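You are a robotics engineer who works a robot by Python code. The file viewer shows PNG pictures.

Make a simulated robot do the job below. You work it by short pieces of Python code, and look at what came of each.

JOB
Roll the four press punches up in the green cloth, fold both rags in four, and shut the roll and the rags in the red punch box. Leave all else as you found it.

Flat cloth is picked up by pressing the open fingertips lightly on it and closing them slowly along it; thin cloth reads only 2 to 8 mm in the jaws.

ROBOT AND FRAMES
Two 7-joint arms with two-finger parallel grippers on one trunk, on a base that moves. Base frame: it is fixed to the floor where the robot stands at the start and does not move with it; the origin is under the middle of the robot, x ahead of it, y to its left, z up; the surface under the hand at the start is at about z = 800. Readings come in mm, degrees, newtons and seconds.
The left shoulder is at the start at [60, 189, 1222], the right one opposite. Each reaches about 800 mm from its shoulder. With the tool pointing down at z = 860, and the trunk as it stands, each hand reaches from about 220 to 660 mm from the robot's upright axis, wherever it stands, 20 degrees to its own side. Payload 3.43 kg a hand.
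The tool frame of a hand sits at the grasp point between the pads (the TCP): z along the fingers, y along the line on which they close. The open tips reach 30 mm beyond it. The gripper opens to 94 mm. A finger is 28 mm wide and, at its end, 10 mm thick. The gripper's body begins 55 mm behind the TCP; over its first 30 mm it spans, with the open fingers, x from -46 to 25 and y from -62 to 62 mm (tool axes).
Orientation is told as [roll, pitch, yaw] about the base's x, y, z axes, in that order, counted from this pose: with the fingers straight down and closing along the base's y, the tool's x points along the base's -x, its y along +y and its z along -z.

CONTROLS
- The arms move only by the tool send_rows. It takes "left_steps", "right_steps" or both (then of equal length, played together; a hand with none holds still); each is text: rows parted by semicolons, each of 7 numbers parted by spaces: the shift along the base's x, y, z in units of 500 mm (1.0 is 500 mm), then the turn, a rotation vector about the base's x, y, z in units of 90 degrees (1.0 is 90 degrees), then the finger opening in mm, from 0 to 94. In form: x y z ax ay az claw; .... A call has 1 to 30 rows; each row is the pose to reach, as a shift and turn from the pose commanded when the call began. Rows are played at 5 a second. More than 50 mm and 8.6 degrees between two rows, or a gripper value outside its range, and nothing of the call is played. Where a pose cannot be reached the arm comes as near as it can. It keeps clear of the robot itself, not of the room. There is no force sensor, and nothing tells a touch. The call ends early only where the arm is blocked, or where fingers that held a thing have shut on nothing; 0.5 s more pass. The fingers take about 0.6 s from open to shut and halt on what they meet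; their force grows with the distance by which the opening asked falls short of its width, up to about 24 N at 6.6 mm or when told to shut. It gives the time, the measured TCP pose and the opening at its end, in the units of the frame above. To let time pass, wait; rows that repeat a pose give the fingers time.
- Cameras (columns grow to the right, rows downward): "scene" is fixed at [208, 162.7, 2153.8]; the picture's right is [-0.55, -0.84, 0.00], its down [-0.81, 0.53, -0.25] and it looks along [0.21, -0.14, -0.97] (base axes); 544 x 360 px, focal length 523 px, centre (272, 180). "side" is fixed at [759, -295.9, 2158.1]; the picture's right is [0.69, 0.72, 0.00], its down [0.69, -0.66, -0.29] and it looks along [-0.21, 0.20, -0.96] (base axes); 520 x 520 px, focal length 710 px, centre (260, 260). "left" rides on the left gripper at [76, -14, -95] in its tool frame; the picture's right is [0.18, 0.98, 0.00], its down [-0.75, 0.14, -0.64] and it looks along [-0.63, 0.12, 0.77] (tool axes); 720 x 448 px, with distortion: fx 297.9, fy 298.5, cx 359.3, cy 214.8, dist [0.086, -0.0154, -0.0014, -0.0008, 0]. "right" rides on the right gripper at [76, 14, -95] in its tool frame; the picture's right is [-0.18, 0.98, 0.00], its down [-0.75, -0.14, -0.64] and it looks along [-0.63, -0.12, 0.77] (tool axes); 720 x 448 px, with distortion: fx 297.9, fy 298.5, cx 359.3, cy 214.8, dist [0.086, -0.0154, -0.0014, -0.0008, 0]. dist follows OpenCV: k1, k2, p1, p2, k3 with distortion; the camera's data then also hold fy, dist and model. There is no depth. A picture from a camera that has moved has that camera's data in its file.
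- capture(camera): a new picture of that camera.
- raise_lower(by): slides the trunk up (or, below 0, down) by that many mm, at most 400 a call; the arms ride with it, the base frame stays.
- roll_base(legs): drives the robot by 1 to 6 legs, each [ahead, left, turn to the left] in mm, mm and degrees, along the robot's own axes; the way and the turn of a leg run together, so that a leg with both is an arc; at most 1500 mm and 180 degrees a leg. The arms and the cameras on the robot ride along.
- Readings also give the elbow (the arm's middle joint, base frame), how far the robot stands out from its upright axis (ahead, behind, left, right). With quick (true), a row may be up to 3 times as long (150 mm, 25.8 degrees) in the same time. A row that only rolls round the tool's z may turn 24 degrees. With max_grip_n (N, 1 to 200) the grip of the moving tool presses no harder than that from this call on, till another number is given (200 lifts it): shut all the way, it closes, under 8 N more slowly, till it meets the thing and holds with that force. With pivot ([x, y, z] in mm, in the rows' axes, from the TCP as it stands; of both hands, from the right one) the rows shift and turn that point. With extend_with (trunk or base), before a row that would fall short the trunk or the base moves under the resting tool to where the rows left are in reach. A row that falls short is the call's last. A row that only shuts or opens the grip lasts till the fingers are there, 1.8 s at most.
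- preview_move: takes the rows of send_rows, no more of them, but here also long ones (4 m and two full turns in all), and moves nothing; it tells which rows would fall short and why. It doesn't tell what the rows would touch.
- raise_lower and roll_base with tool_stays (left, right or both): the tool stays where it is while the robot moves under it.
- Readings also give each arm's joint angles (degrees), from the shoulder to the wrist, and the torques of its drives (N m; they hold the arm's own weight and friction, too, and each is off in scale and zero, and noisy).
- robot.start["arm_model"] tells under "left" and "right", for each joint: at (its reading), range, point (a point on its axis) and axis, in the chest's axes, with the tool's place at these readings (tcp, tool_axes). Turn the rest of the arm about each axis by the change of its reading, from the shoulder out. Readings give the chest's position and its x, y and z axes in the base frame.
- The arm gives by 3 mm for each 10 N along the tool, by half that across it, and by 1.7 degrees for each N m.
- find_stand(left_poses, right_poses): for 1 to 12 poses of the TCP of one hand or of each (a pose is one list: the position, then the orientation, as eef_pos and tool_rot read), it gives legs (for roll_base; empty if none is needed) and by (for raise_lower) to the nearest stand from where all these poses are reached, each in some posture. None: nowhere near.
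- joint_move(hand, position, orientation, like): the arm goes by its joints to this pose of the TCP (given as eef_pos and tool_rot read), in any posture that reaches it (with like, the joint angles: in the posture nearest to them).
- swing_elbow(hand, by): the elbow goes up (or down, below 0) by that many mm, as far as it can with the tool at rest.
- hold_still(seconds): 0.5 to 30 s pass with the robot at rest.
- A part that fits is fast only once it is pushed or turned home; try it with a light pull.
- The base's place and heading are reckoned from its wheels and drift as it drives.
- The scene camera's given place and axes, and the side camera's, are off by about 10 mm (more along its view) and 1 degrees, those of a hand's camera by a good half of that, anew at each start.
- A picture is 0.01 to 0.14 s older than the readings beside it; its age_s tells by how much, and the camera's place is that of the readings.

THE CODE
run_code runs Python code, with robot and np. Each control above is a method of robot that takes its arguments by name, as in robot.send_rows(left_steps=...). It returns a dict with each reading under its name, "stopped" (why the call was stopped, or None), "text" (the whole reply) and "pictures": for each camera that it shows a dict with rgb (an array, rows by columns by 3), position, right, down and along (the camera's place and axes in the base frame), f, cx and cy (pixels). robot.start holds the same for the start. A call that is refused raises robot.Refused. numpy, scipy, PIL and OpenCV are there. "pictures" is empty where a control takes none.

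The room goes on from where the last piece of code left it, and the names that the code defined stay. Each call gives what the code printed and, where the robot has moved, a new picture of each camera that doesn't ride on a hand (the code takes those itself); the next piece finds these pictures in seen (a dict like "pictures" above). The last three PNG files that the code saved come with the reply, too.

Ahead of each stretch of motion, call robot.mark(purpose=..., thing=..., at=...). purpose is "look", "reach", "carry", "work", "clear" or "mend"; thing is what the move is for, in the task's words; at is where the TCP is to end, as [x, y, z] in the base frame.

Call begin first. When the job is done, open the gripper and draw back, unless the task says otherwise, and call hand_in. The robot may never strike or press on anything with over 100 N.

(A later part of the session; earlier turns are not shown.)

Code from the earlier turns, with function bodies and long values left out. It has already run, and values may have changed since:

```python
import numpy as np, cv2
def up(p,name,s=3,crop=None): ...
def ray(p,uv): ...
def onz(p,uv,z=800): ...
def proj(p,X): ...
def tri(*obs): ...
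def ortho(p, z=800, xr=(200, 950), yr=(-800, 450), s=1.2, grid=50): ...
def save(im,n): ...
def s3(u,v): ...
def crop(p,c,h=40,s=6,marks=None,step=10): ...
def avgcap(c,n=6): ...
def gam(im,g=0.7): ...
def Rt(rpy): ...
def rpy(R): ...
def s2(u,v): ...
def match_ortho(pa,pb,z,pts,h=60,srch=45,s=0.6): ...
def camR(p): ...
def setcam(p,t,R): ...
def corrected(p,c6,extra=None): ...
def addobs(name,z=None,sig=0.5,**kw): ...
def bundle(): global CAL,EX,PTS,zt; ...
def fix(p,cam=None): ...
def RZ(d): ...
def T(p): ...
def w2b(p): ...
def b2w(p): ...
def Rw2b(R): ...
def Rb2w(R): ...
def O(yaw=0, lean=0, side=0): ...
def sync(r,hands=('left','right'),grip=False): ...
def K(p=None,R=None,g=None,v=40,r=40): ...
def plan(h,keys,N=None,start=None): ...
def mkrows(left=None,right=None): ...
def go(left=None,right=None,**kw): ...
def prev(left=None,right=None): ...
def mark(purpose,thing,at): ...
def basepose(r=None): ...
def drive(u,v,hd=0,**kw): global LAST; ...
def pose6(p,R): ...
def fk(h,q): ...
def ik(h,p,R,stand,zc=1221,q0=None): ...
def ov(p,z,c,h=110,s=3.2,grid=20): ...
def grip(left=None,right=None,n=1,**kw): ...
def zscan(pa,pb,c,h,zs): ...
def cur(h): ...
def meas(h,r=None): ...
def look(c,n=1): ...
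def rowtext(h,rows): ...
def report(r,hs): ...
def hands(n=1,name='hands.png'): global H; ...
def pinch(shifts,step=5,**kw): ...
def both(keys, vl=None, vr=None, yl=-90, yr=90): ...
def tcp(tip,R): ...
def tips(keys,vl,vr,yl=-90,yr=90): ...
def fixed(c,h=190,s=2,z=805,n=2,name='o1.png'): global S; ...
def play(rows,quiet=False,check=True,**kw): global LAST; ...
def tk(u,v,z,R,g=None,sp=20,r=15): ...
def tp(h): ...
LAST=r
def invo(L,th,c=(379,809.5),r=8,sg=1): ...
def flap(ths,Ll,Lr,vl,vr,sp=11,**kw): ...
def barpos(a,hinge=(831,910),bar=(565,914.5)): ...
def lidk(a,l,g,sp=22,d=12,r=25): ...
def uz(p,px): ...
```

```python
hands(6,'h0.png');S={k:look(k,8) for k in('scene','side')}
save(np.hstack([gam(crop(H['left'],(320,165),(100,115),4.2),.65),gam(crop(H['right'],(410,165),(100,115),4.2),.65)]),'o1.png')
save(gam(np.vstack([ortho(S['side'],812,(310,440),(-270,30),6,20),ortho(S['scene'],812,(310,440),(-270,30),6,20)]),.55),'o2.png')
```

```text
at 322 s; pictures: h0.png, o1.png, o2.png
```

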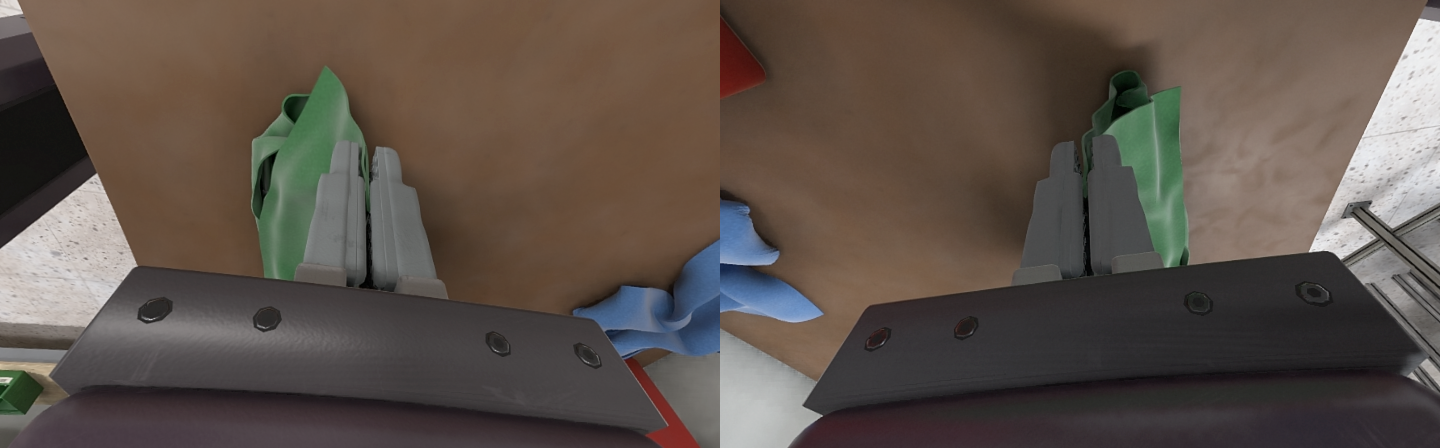

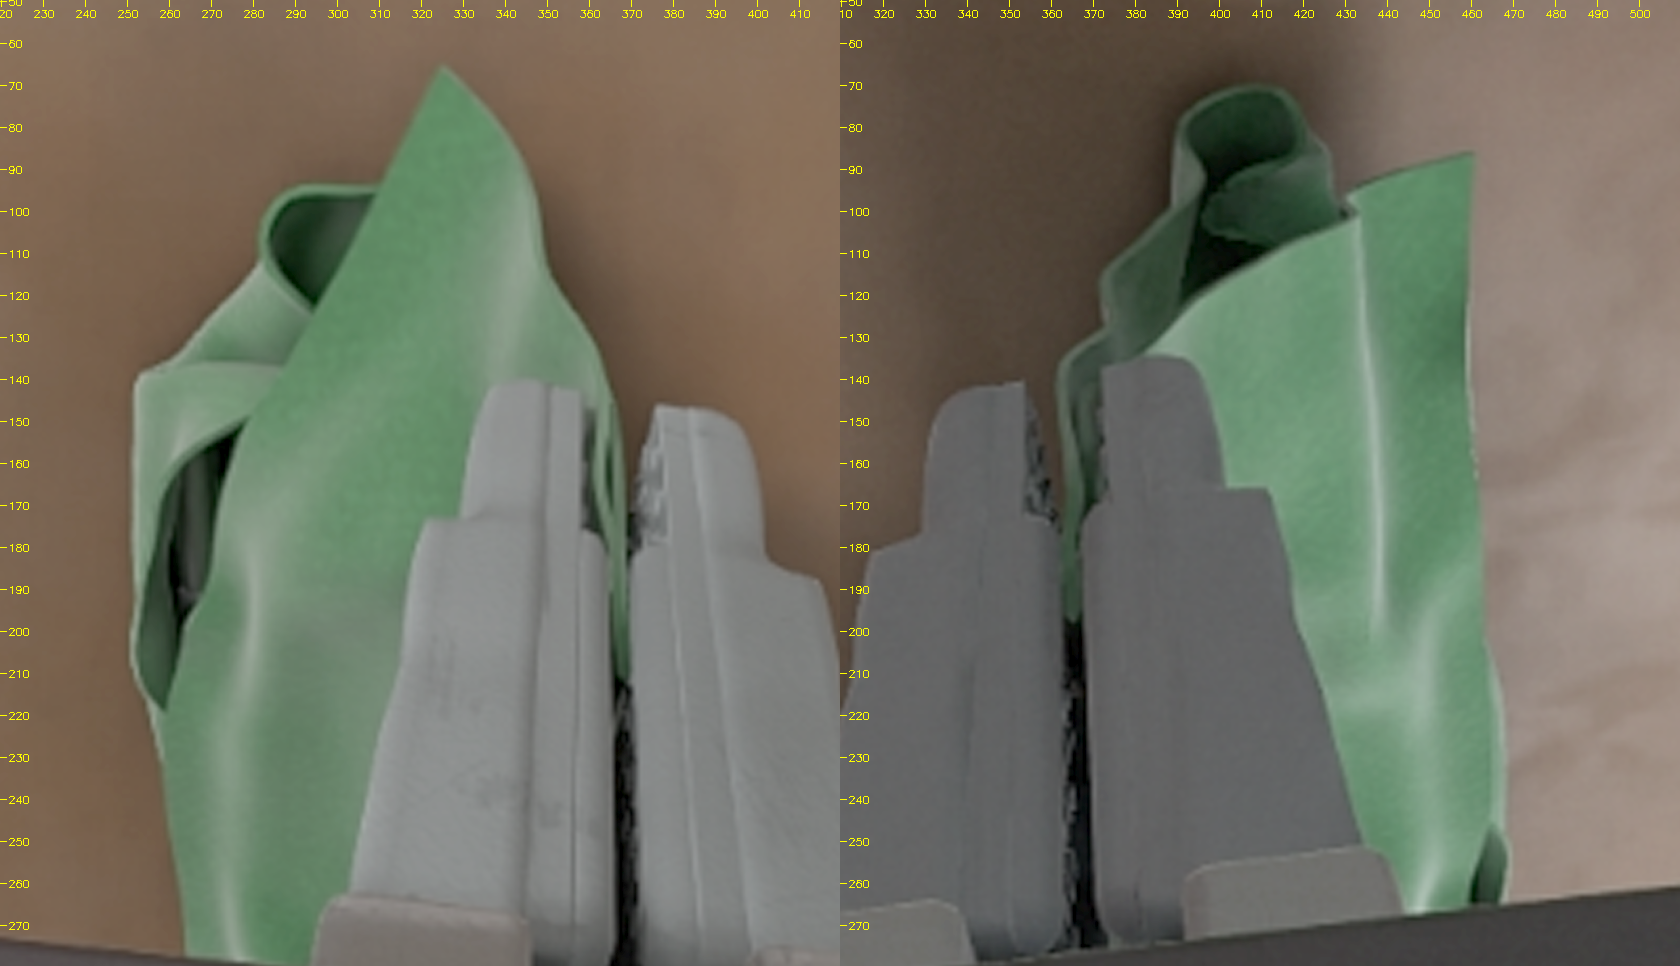

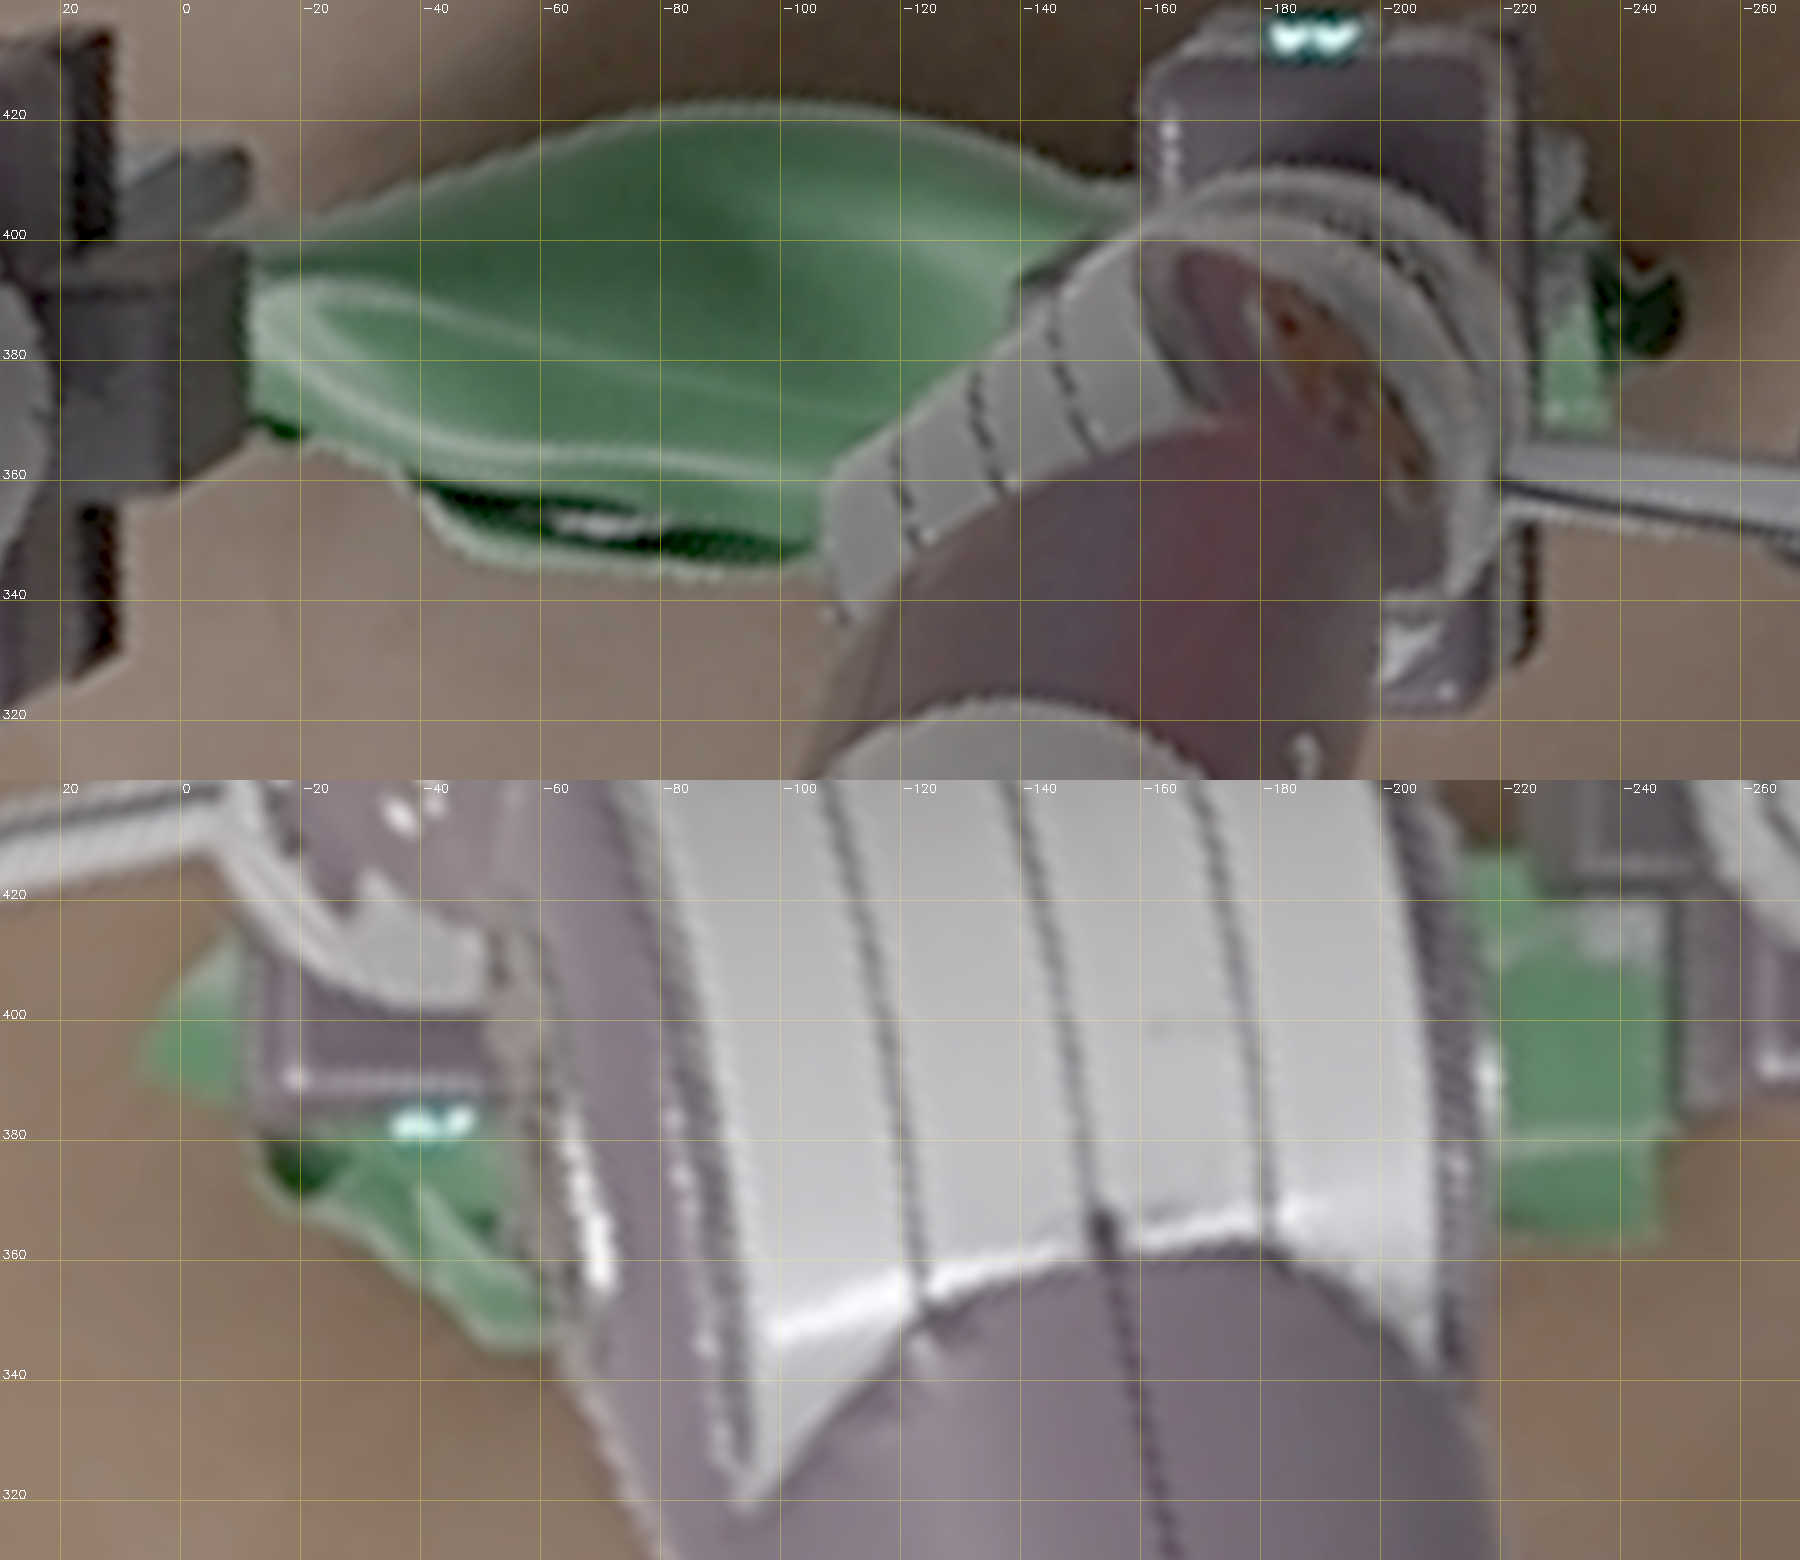

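```python
A=[K((440,-24,960),v=14,r=20),K((455,-24,1062),v=16)];B=[K((440,-230,960),v=14,r=20),K((455,-232,1062),v=16)]
mark('mend','green cloth',A[-1]['p'])
go(A,B)
hands(2,'h0.png');fixed((400,-120),180,2.5,808,3)
```

```text
left at [ 454.1  -23.4 1062.6] rpy [  0.1   0.1 -90. ] gap 6.7 err [-0.9  0.6  0.6] q [9, -1, 54, 93, 0, 33, -98] tq [-9.09, -9.92, -4.33]
right at [ 454.7 -231.6 1062.9] rpy [-0.2  0.1 90.1] gap 6.7 err [-0.3  0.4  0.9] q [-33, 24, 26, 96, 0, 34, -56] tq [-11.67, -8.05, -3.76]
 t 324.7 stopped None chest [132.5, -239.9, 1246.5]
at 326 s; pictures: scene, side, h0.png, o1.png
```

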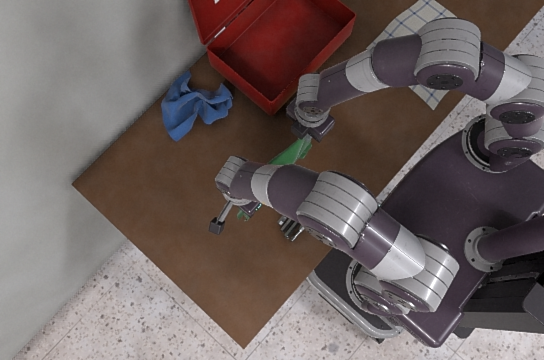

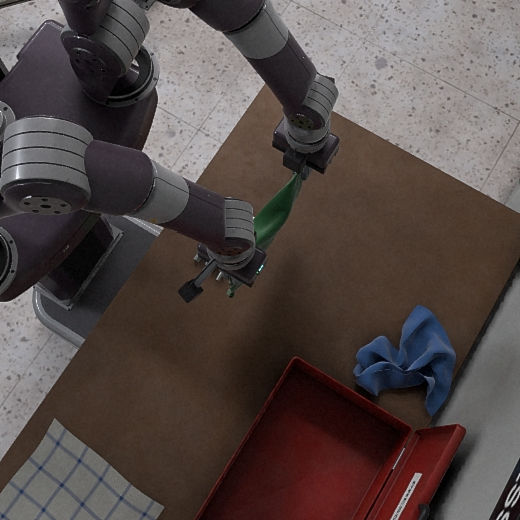

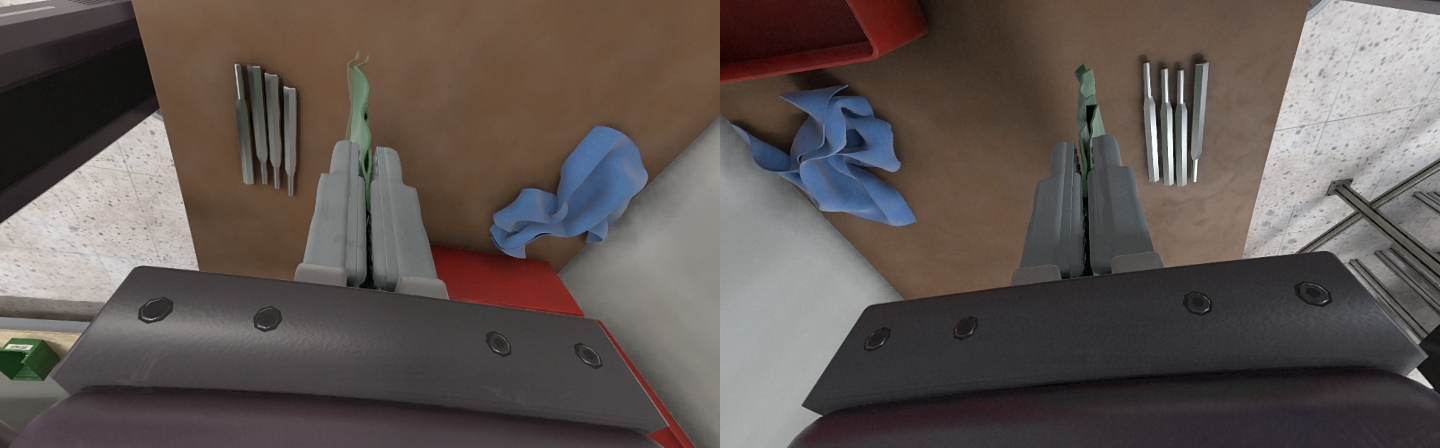

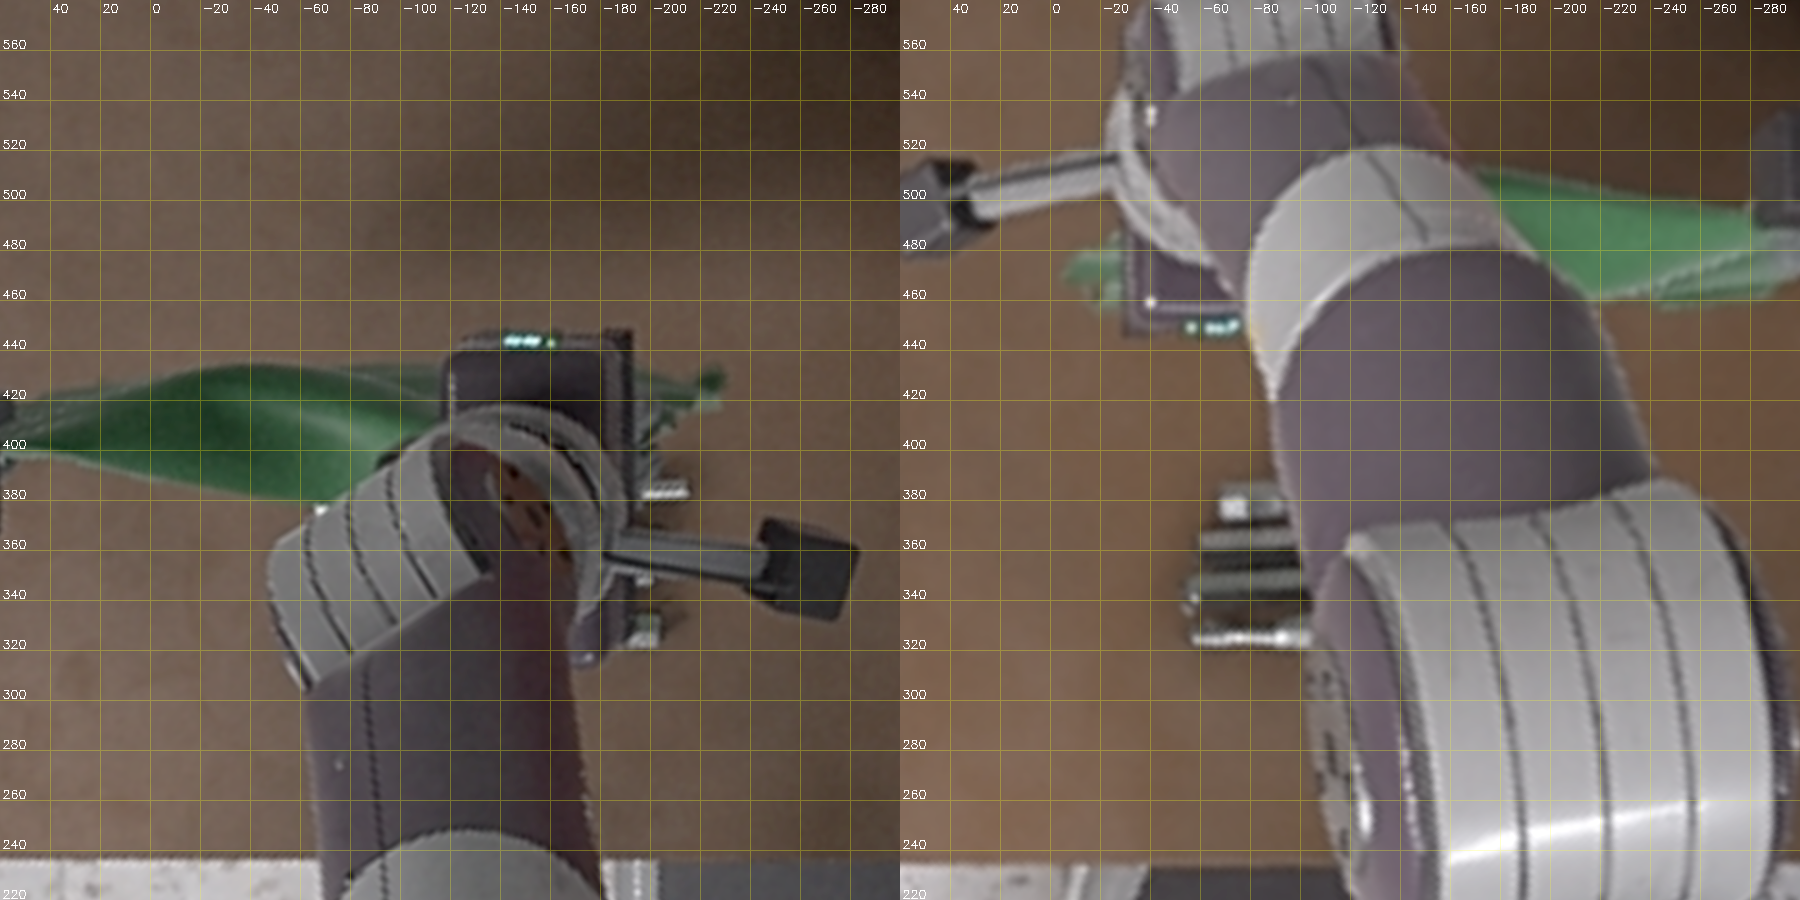

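```python
L,R_=tips([(600,1030,12,0,36,40),(712,1005,24,0,36,12),(706,966,24,0,16,12),(660,922,16,0,22,25),(600,885,5,0,22,25),(545,866,-10,0,18,0)],37,-179)
mark('mend','green cloth',L[-1]['p'])
prev(L,R_)
go(L,R_)
hands(2,'h0.png');fixed((540,-70),200,2.2,805,3)
```

```text
19 rows: every row is in reach
left at [549.5  38.3 896.1] rpy [-10.1  -0.1 -90.1] gap 6.7 err [-0.7  1.3  0.6] q [14, 53, 39, 54, -3, 44, -101] tq [-15.14, -9.57, -4.39]
right at [ 550.  -178.4  896.5] rpy [ 9.8  0.2 90. ] gap 6.4 err [-0.3  0.6  1. ] q [-30, 74, 12, 50, 6, 52, -64] tq [-17.19, -9.3, -4.14]
 t 330.6 stopped None chest [133.9, -239.0, 1246.5]
at 332 s; pictures: scene, side, h0.png, o1.png
```

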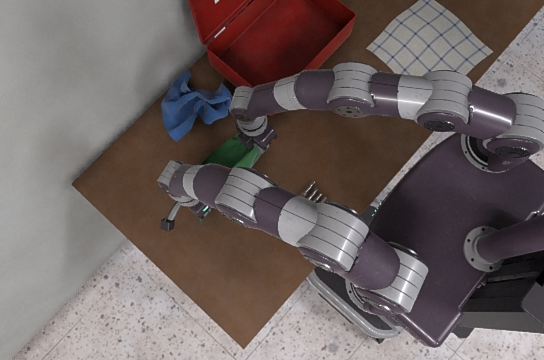

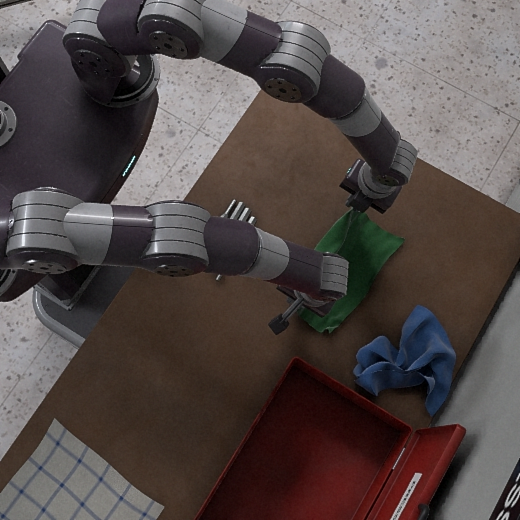

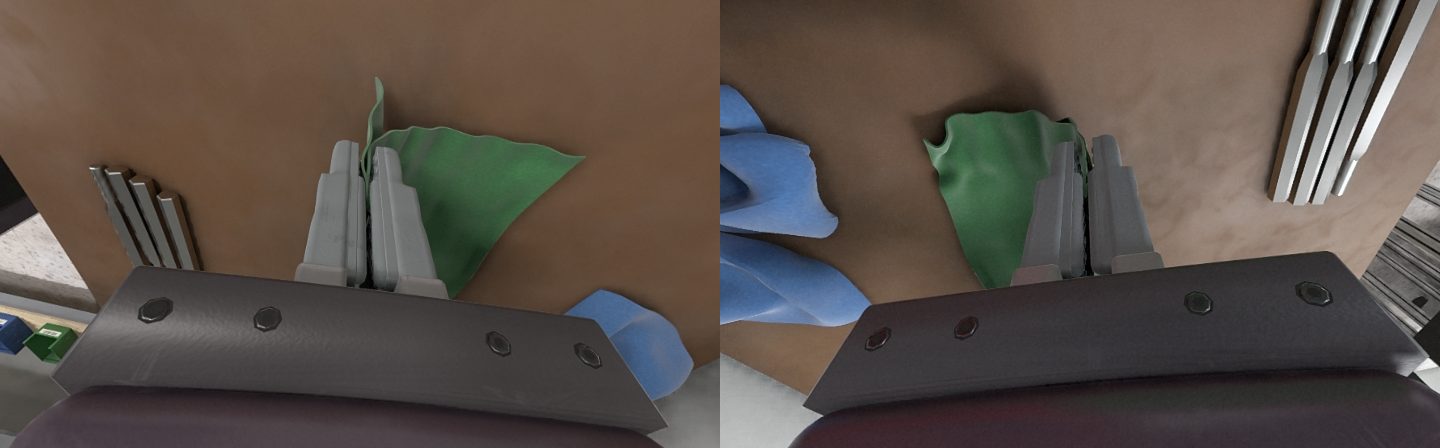

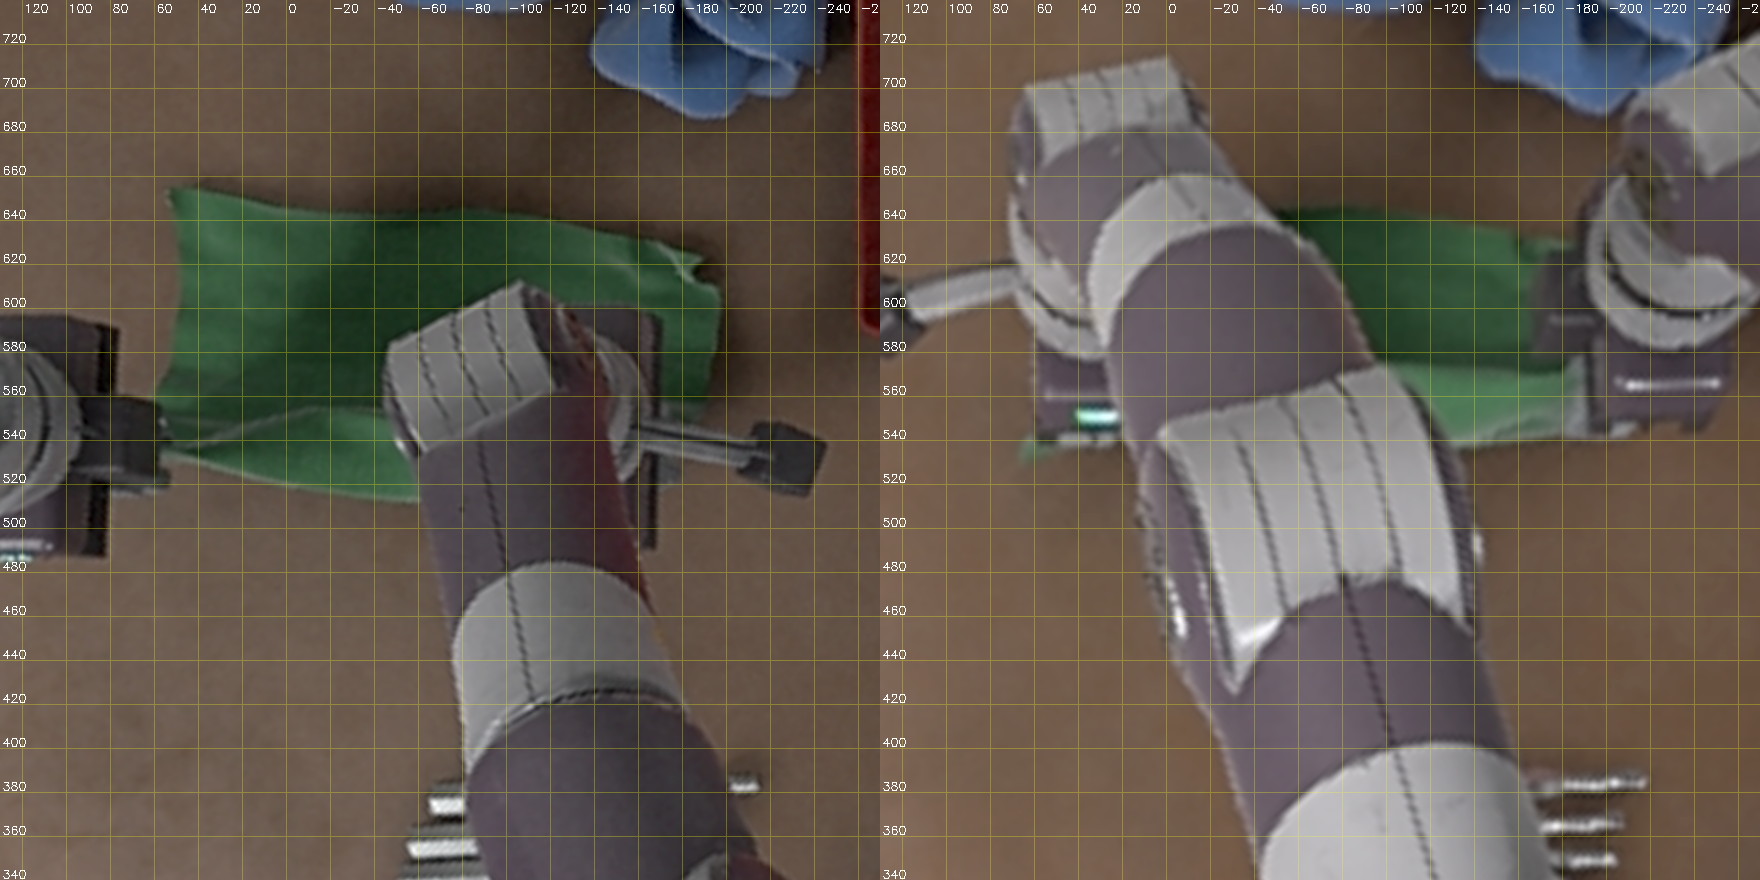

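```python
pxs=proj(S['scene'],np.array([[532,66,805.]]))[0]
print(tri((H['left'],(378,77)),(S['scene'],pxs)))
for z in(802,815,830): print(z,onz(H['left'],(378,77),z),onz(H['right'],(350,122),z))
save(np.hstack([gam(crop(H['left'],(400,150),(110,100),4),.65),gam(crop(H['right'],(310,170),(110,100),4),.65)]),'o1.png')
```

```text
(array([536. ,  63.5, 795. ]), [2.9, 2.9])
802 [538.3  63.2 802. ] [ 544.8 -175.7  802. ]
815 [539.3  66.7 815. ] [ 545.6 -181.   815. ]
830 [540.4  70.8 830. ] [ 546.5 -187.   830. ]
at 332 s; pictures: o1.png
```

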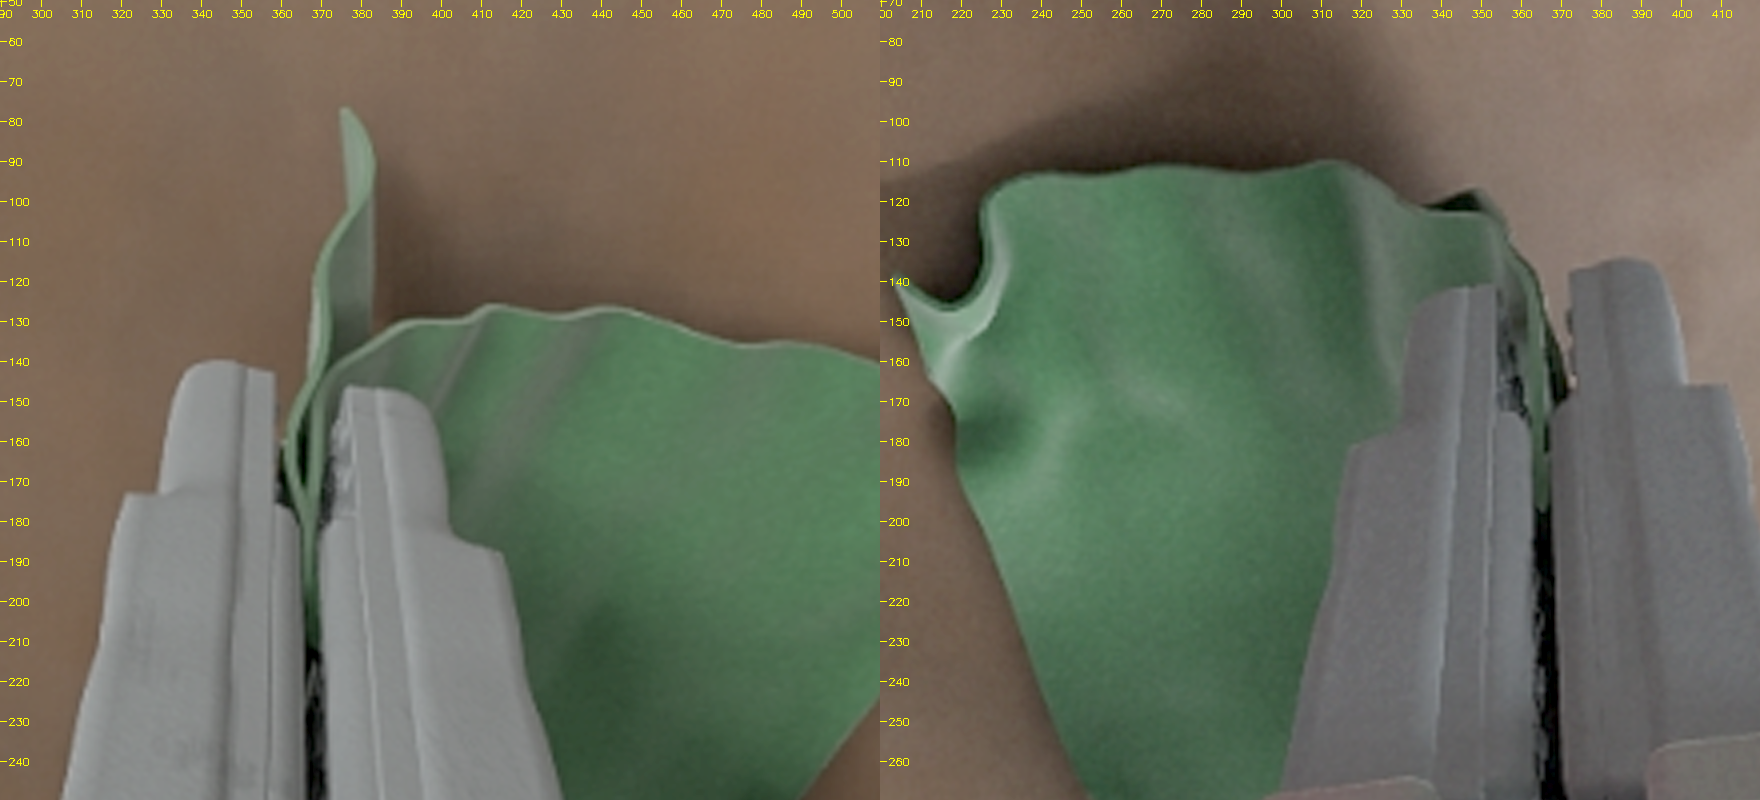

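```python
L,R_=tips([(566,852,-4,0,10,10),(586,828,0,0,10,10),(597,808,0,0,9,0)],37,-179)
mark('mend','green cloth',(545,37,834))
go(L,R_)
hands(1,'h1.png')
L,R_=tips([(545,805.5,0,0,12,0)],37,-179)
go(L,R_)
hands(2,'h0.png');fixed((560,-70),200,2.2,805,3)
```

```text
left at [596.1  37.6 838.3] rpy [ -0.2  -0.2 -90.1] gap 6.7 err [-0.9  0.6  0.3] q [14, 65, 38, 42, 0, 35, -104] tq [-16.15, -9.11, -4.26]
right at [ 596.4 -178.8  838.9] rpy [ 0.2  0.2 90. ] gap 6.7 err [-0.6  0.2  0.9] q [-30, 89, 7, 36, 0, 48, -60] tq [-17.39, -9.65, -4.52]
 t 334.5 stopped None chest [133.9, -238.8, 1245.4]
left at [544.9  37.9 836.3] rpy [ -0.2  -0.2 -90.1] gap 6.7 err [-0.1  0.9  0.8] q [15, 55, 47, 52, 0, 25, -105] tq [-14.26, -8.75, -3.79]
right at [ 544.7 -179.1  836.7] rpy [ 0.1  0.1 90.1] gap 6.7 err [-0.3 -0.1  1.2] q [-33, 75, 18, 52, 0, 34, -57] tq [-15.93, -9.12, -4.11]
 t 336.9 stopped None chest [133.5, -238.8, 1245.5]
at 338 s; pictures: scene, side, h1.png, h0.png, o1.png
```

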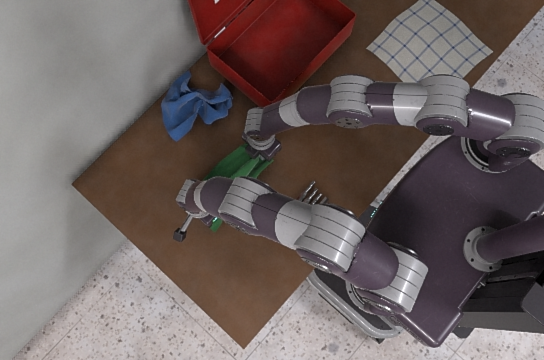

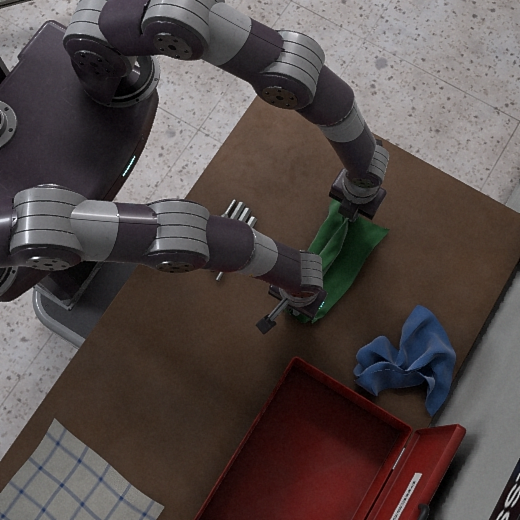

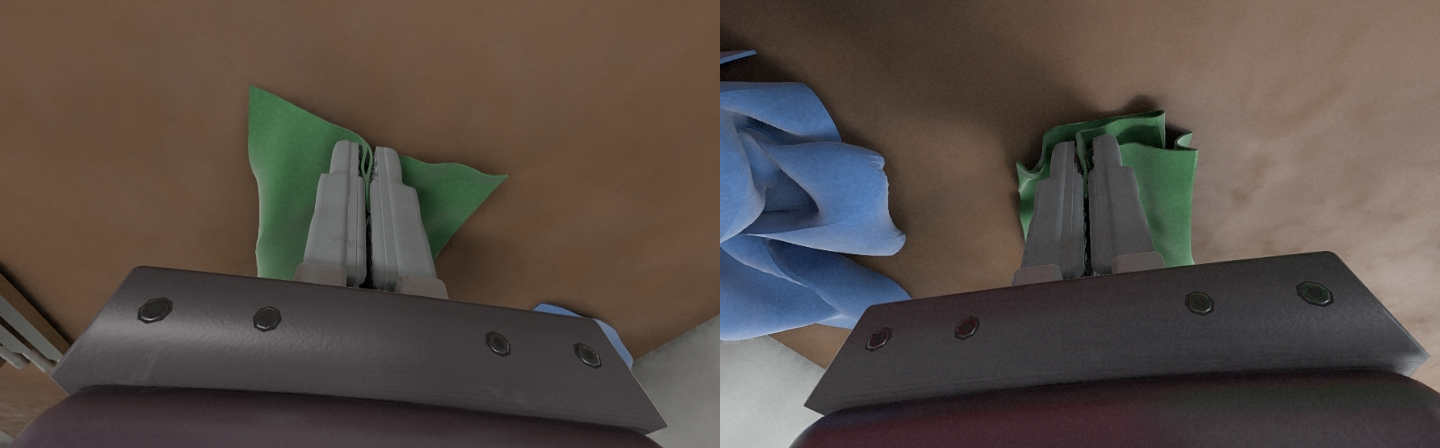

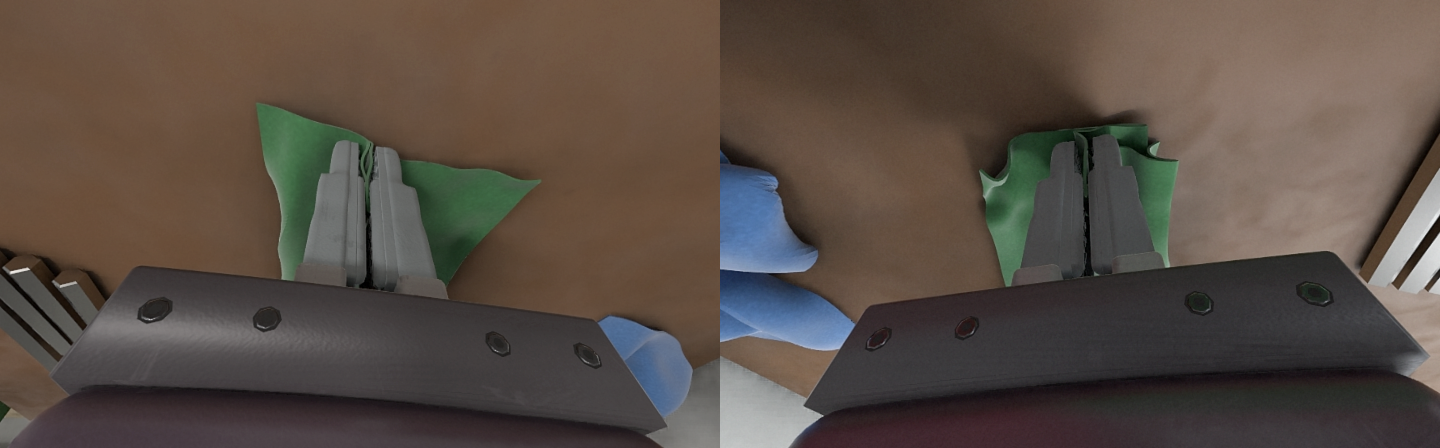

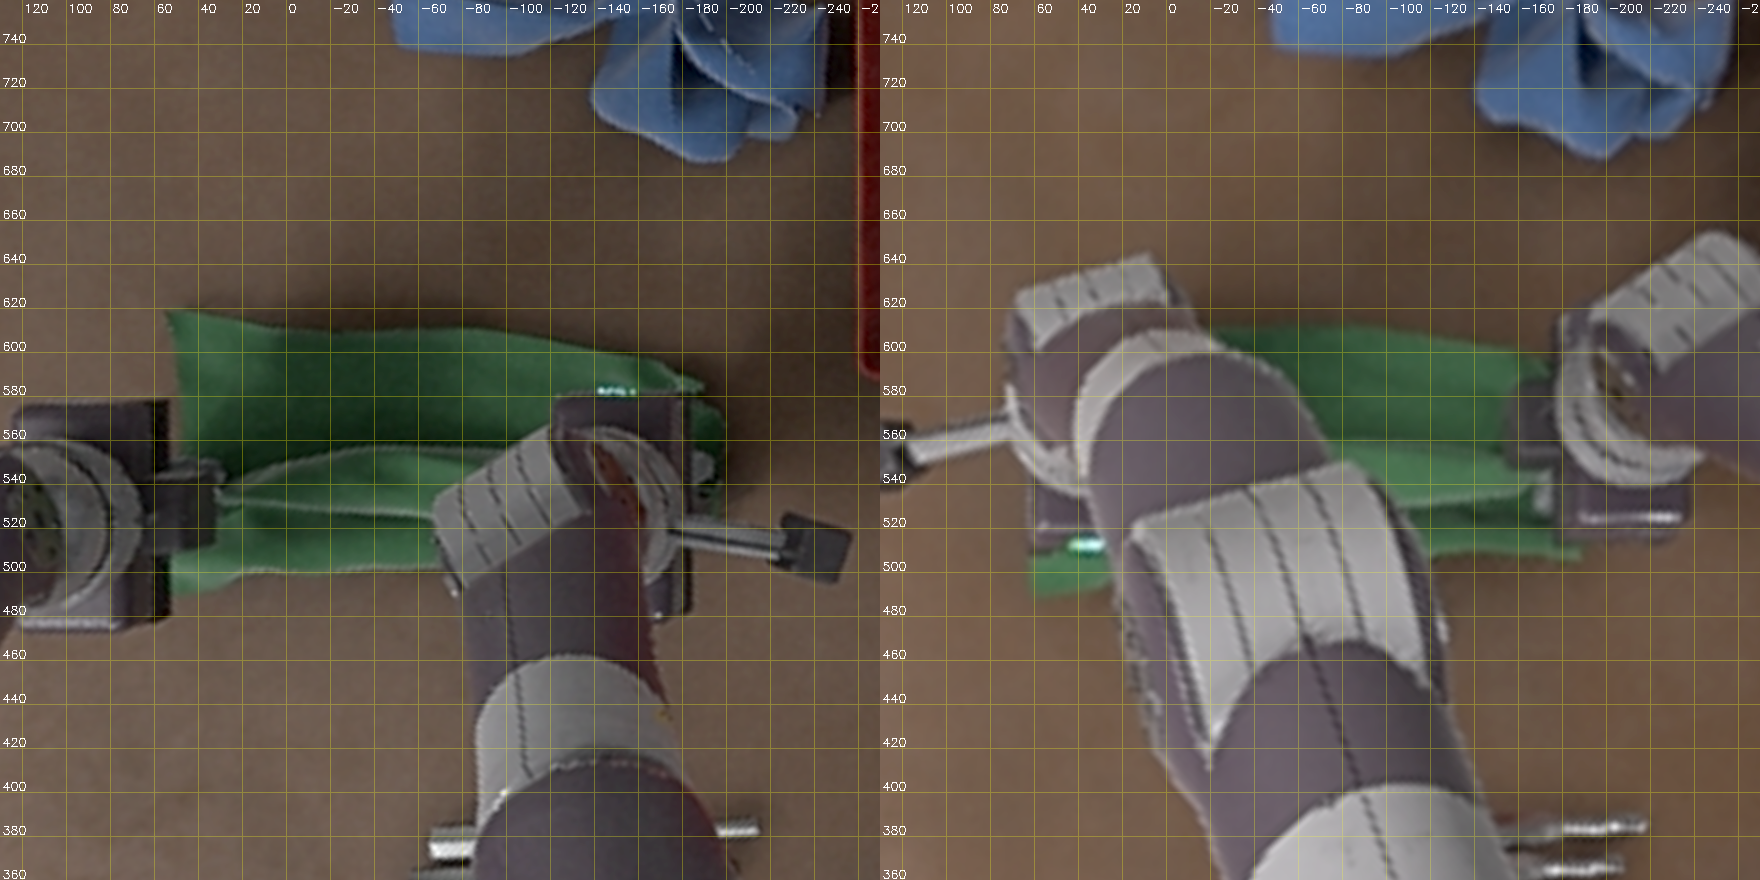

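```python
grip(left=36,right=36,quiet=True)
mark('mend','green cloth',(590,30,885))
go([K((545,37,885),None,36,v=22,r=15),K((592,32,893),None,30,v=22)],[K((545,-179,885),None,36,v=22,r=15),K((575,-165,893),None,30,v=22)])
hands(4,'h0.png');fixed((560,-70),200,2.2,805,4)
save(gam(np.hstack([ortho(H['left'],804,(470,660),(-90,80),4.6,10),ortho(H['right'],804,(470,660),(-230,-60),4.6,10)]),.6),'o2.png')
```

```text
left at [591.8  32.7 893. ] rpy [  0.    0.1 -90. ] gap 29.4 err [-0.2  0.7  0. ] q [13, 53, 41, 51, 0, 35, -103] tq [-14.96, -9.88, -4.65]
right at [ 574.7 -164.6  893.3] rpy [ 0.2  0.2 90. ] gap 31.7 err [-0.3  0.4  0.3] q [-32, 73, 14, 49, 0, 44, -58] tq [-16.97, -9.55, -4.42]
 t 344.3 stopped None chest [133.7, -238.8, 1245.5]
at 344 s; pictures: scene, side, h0.png, o1.png, o2.png
```

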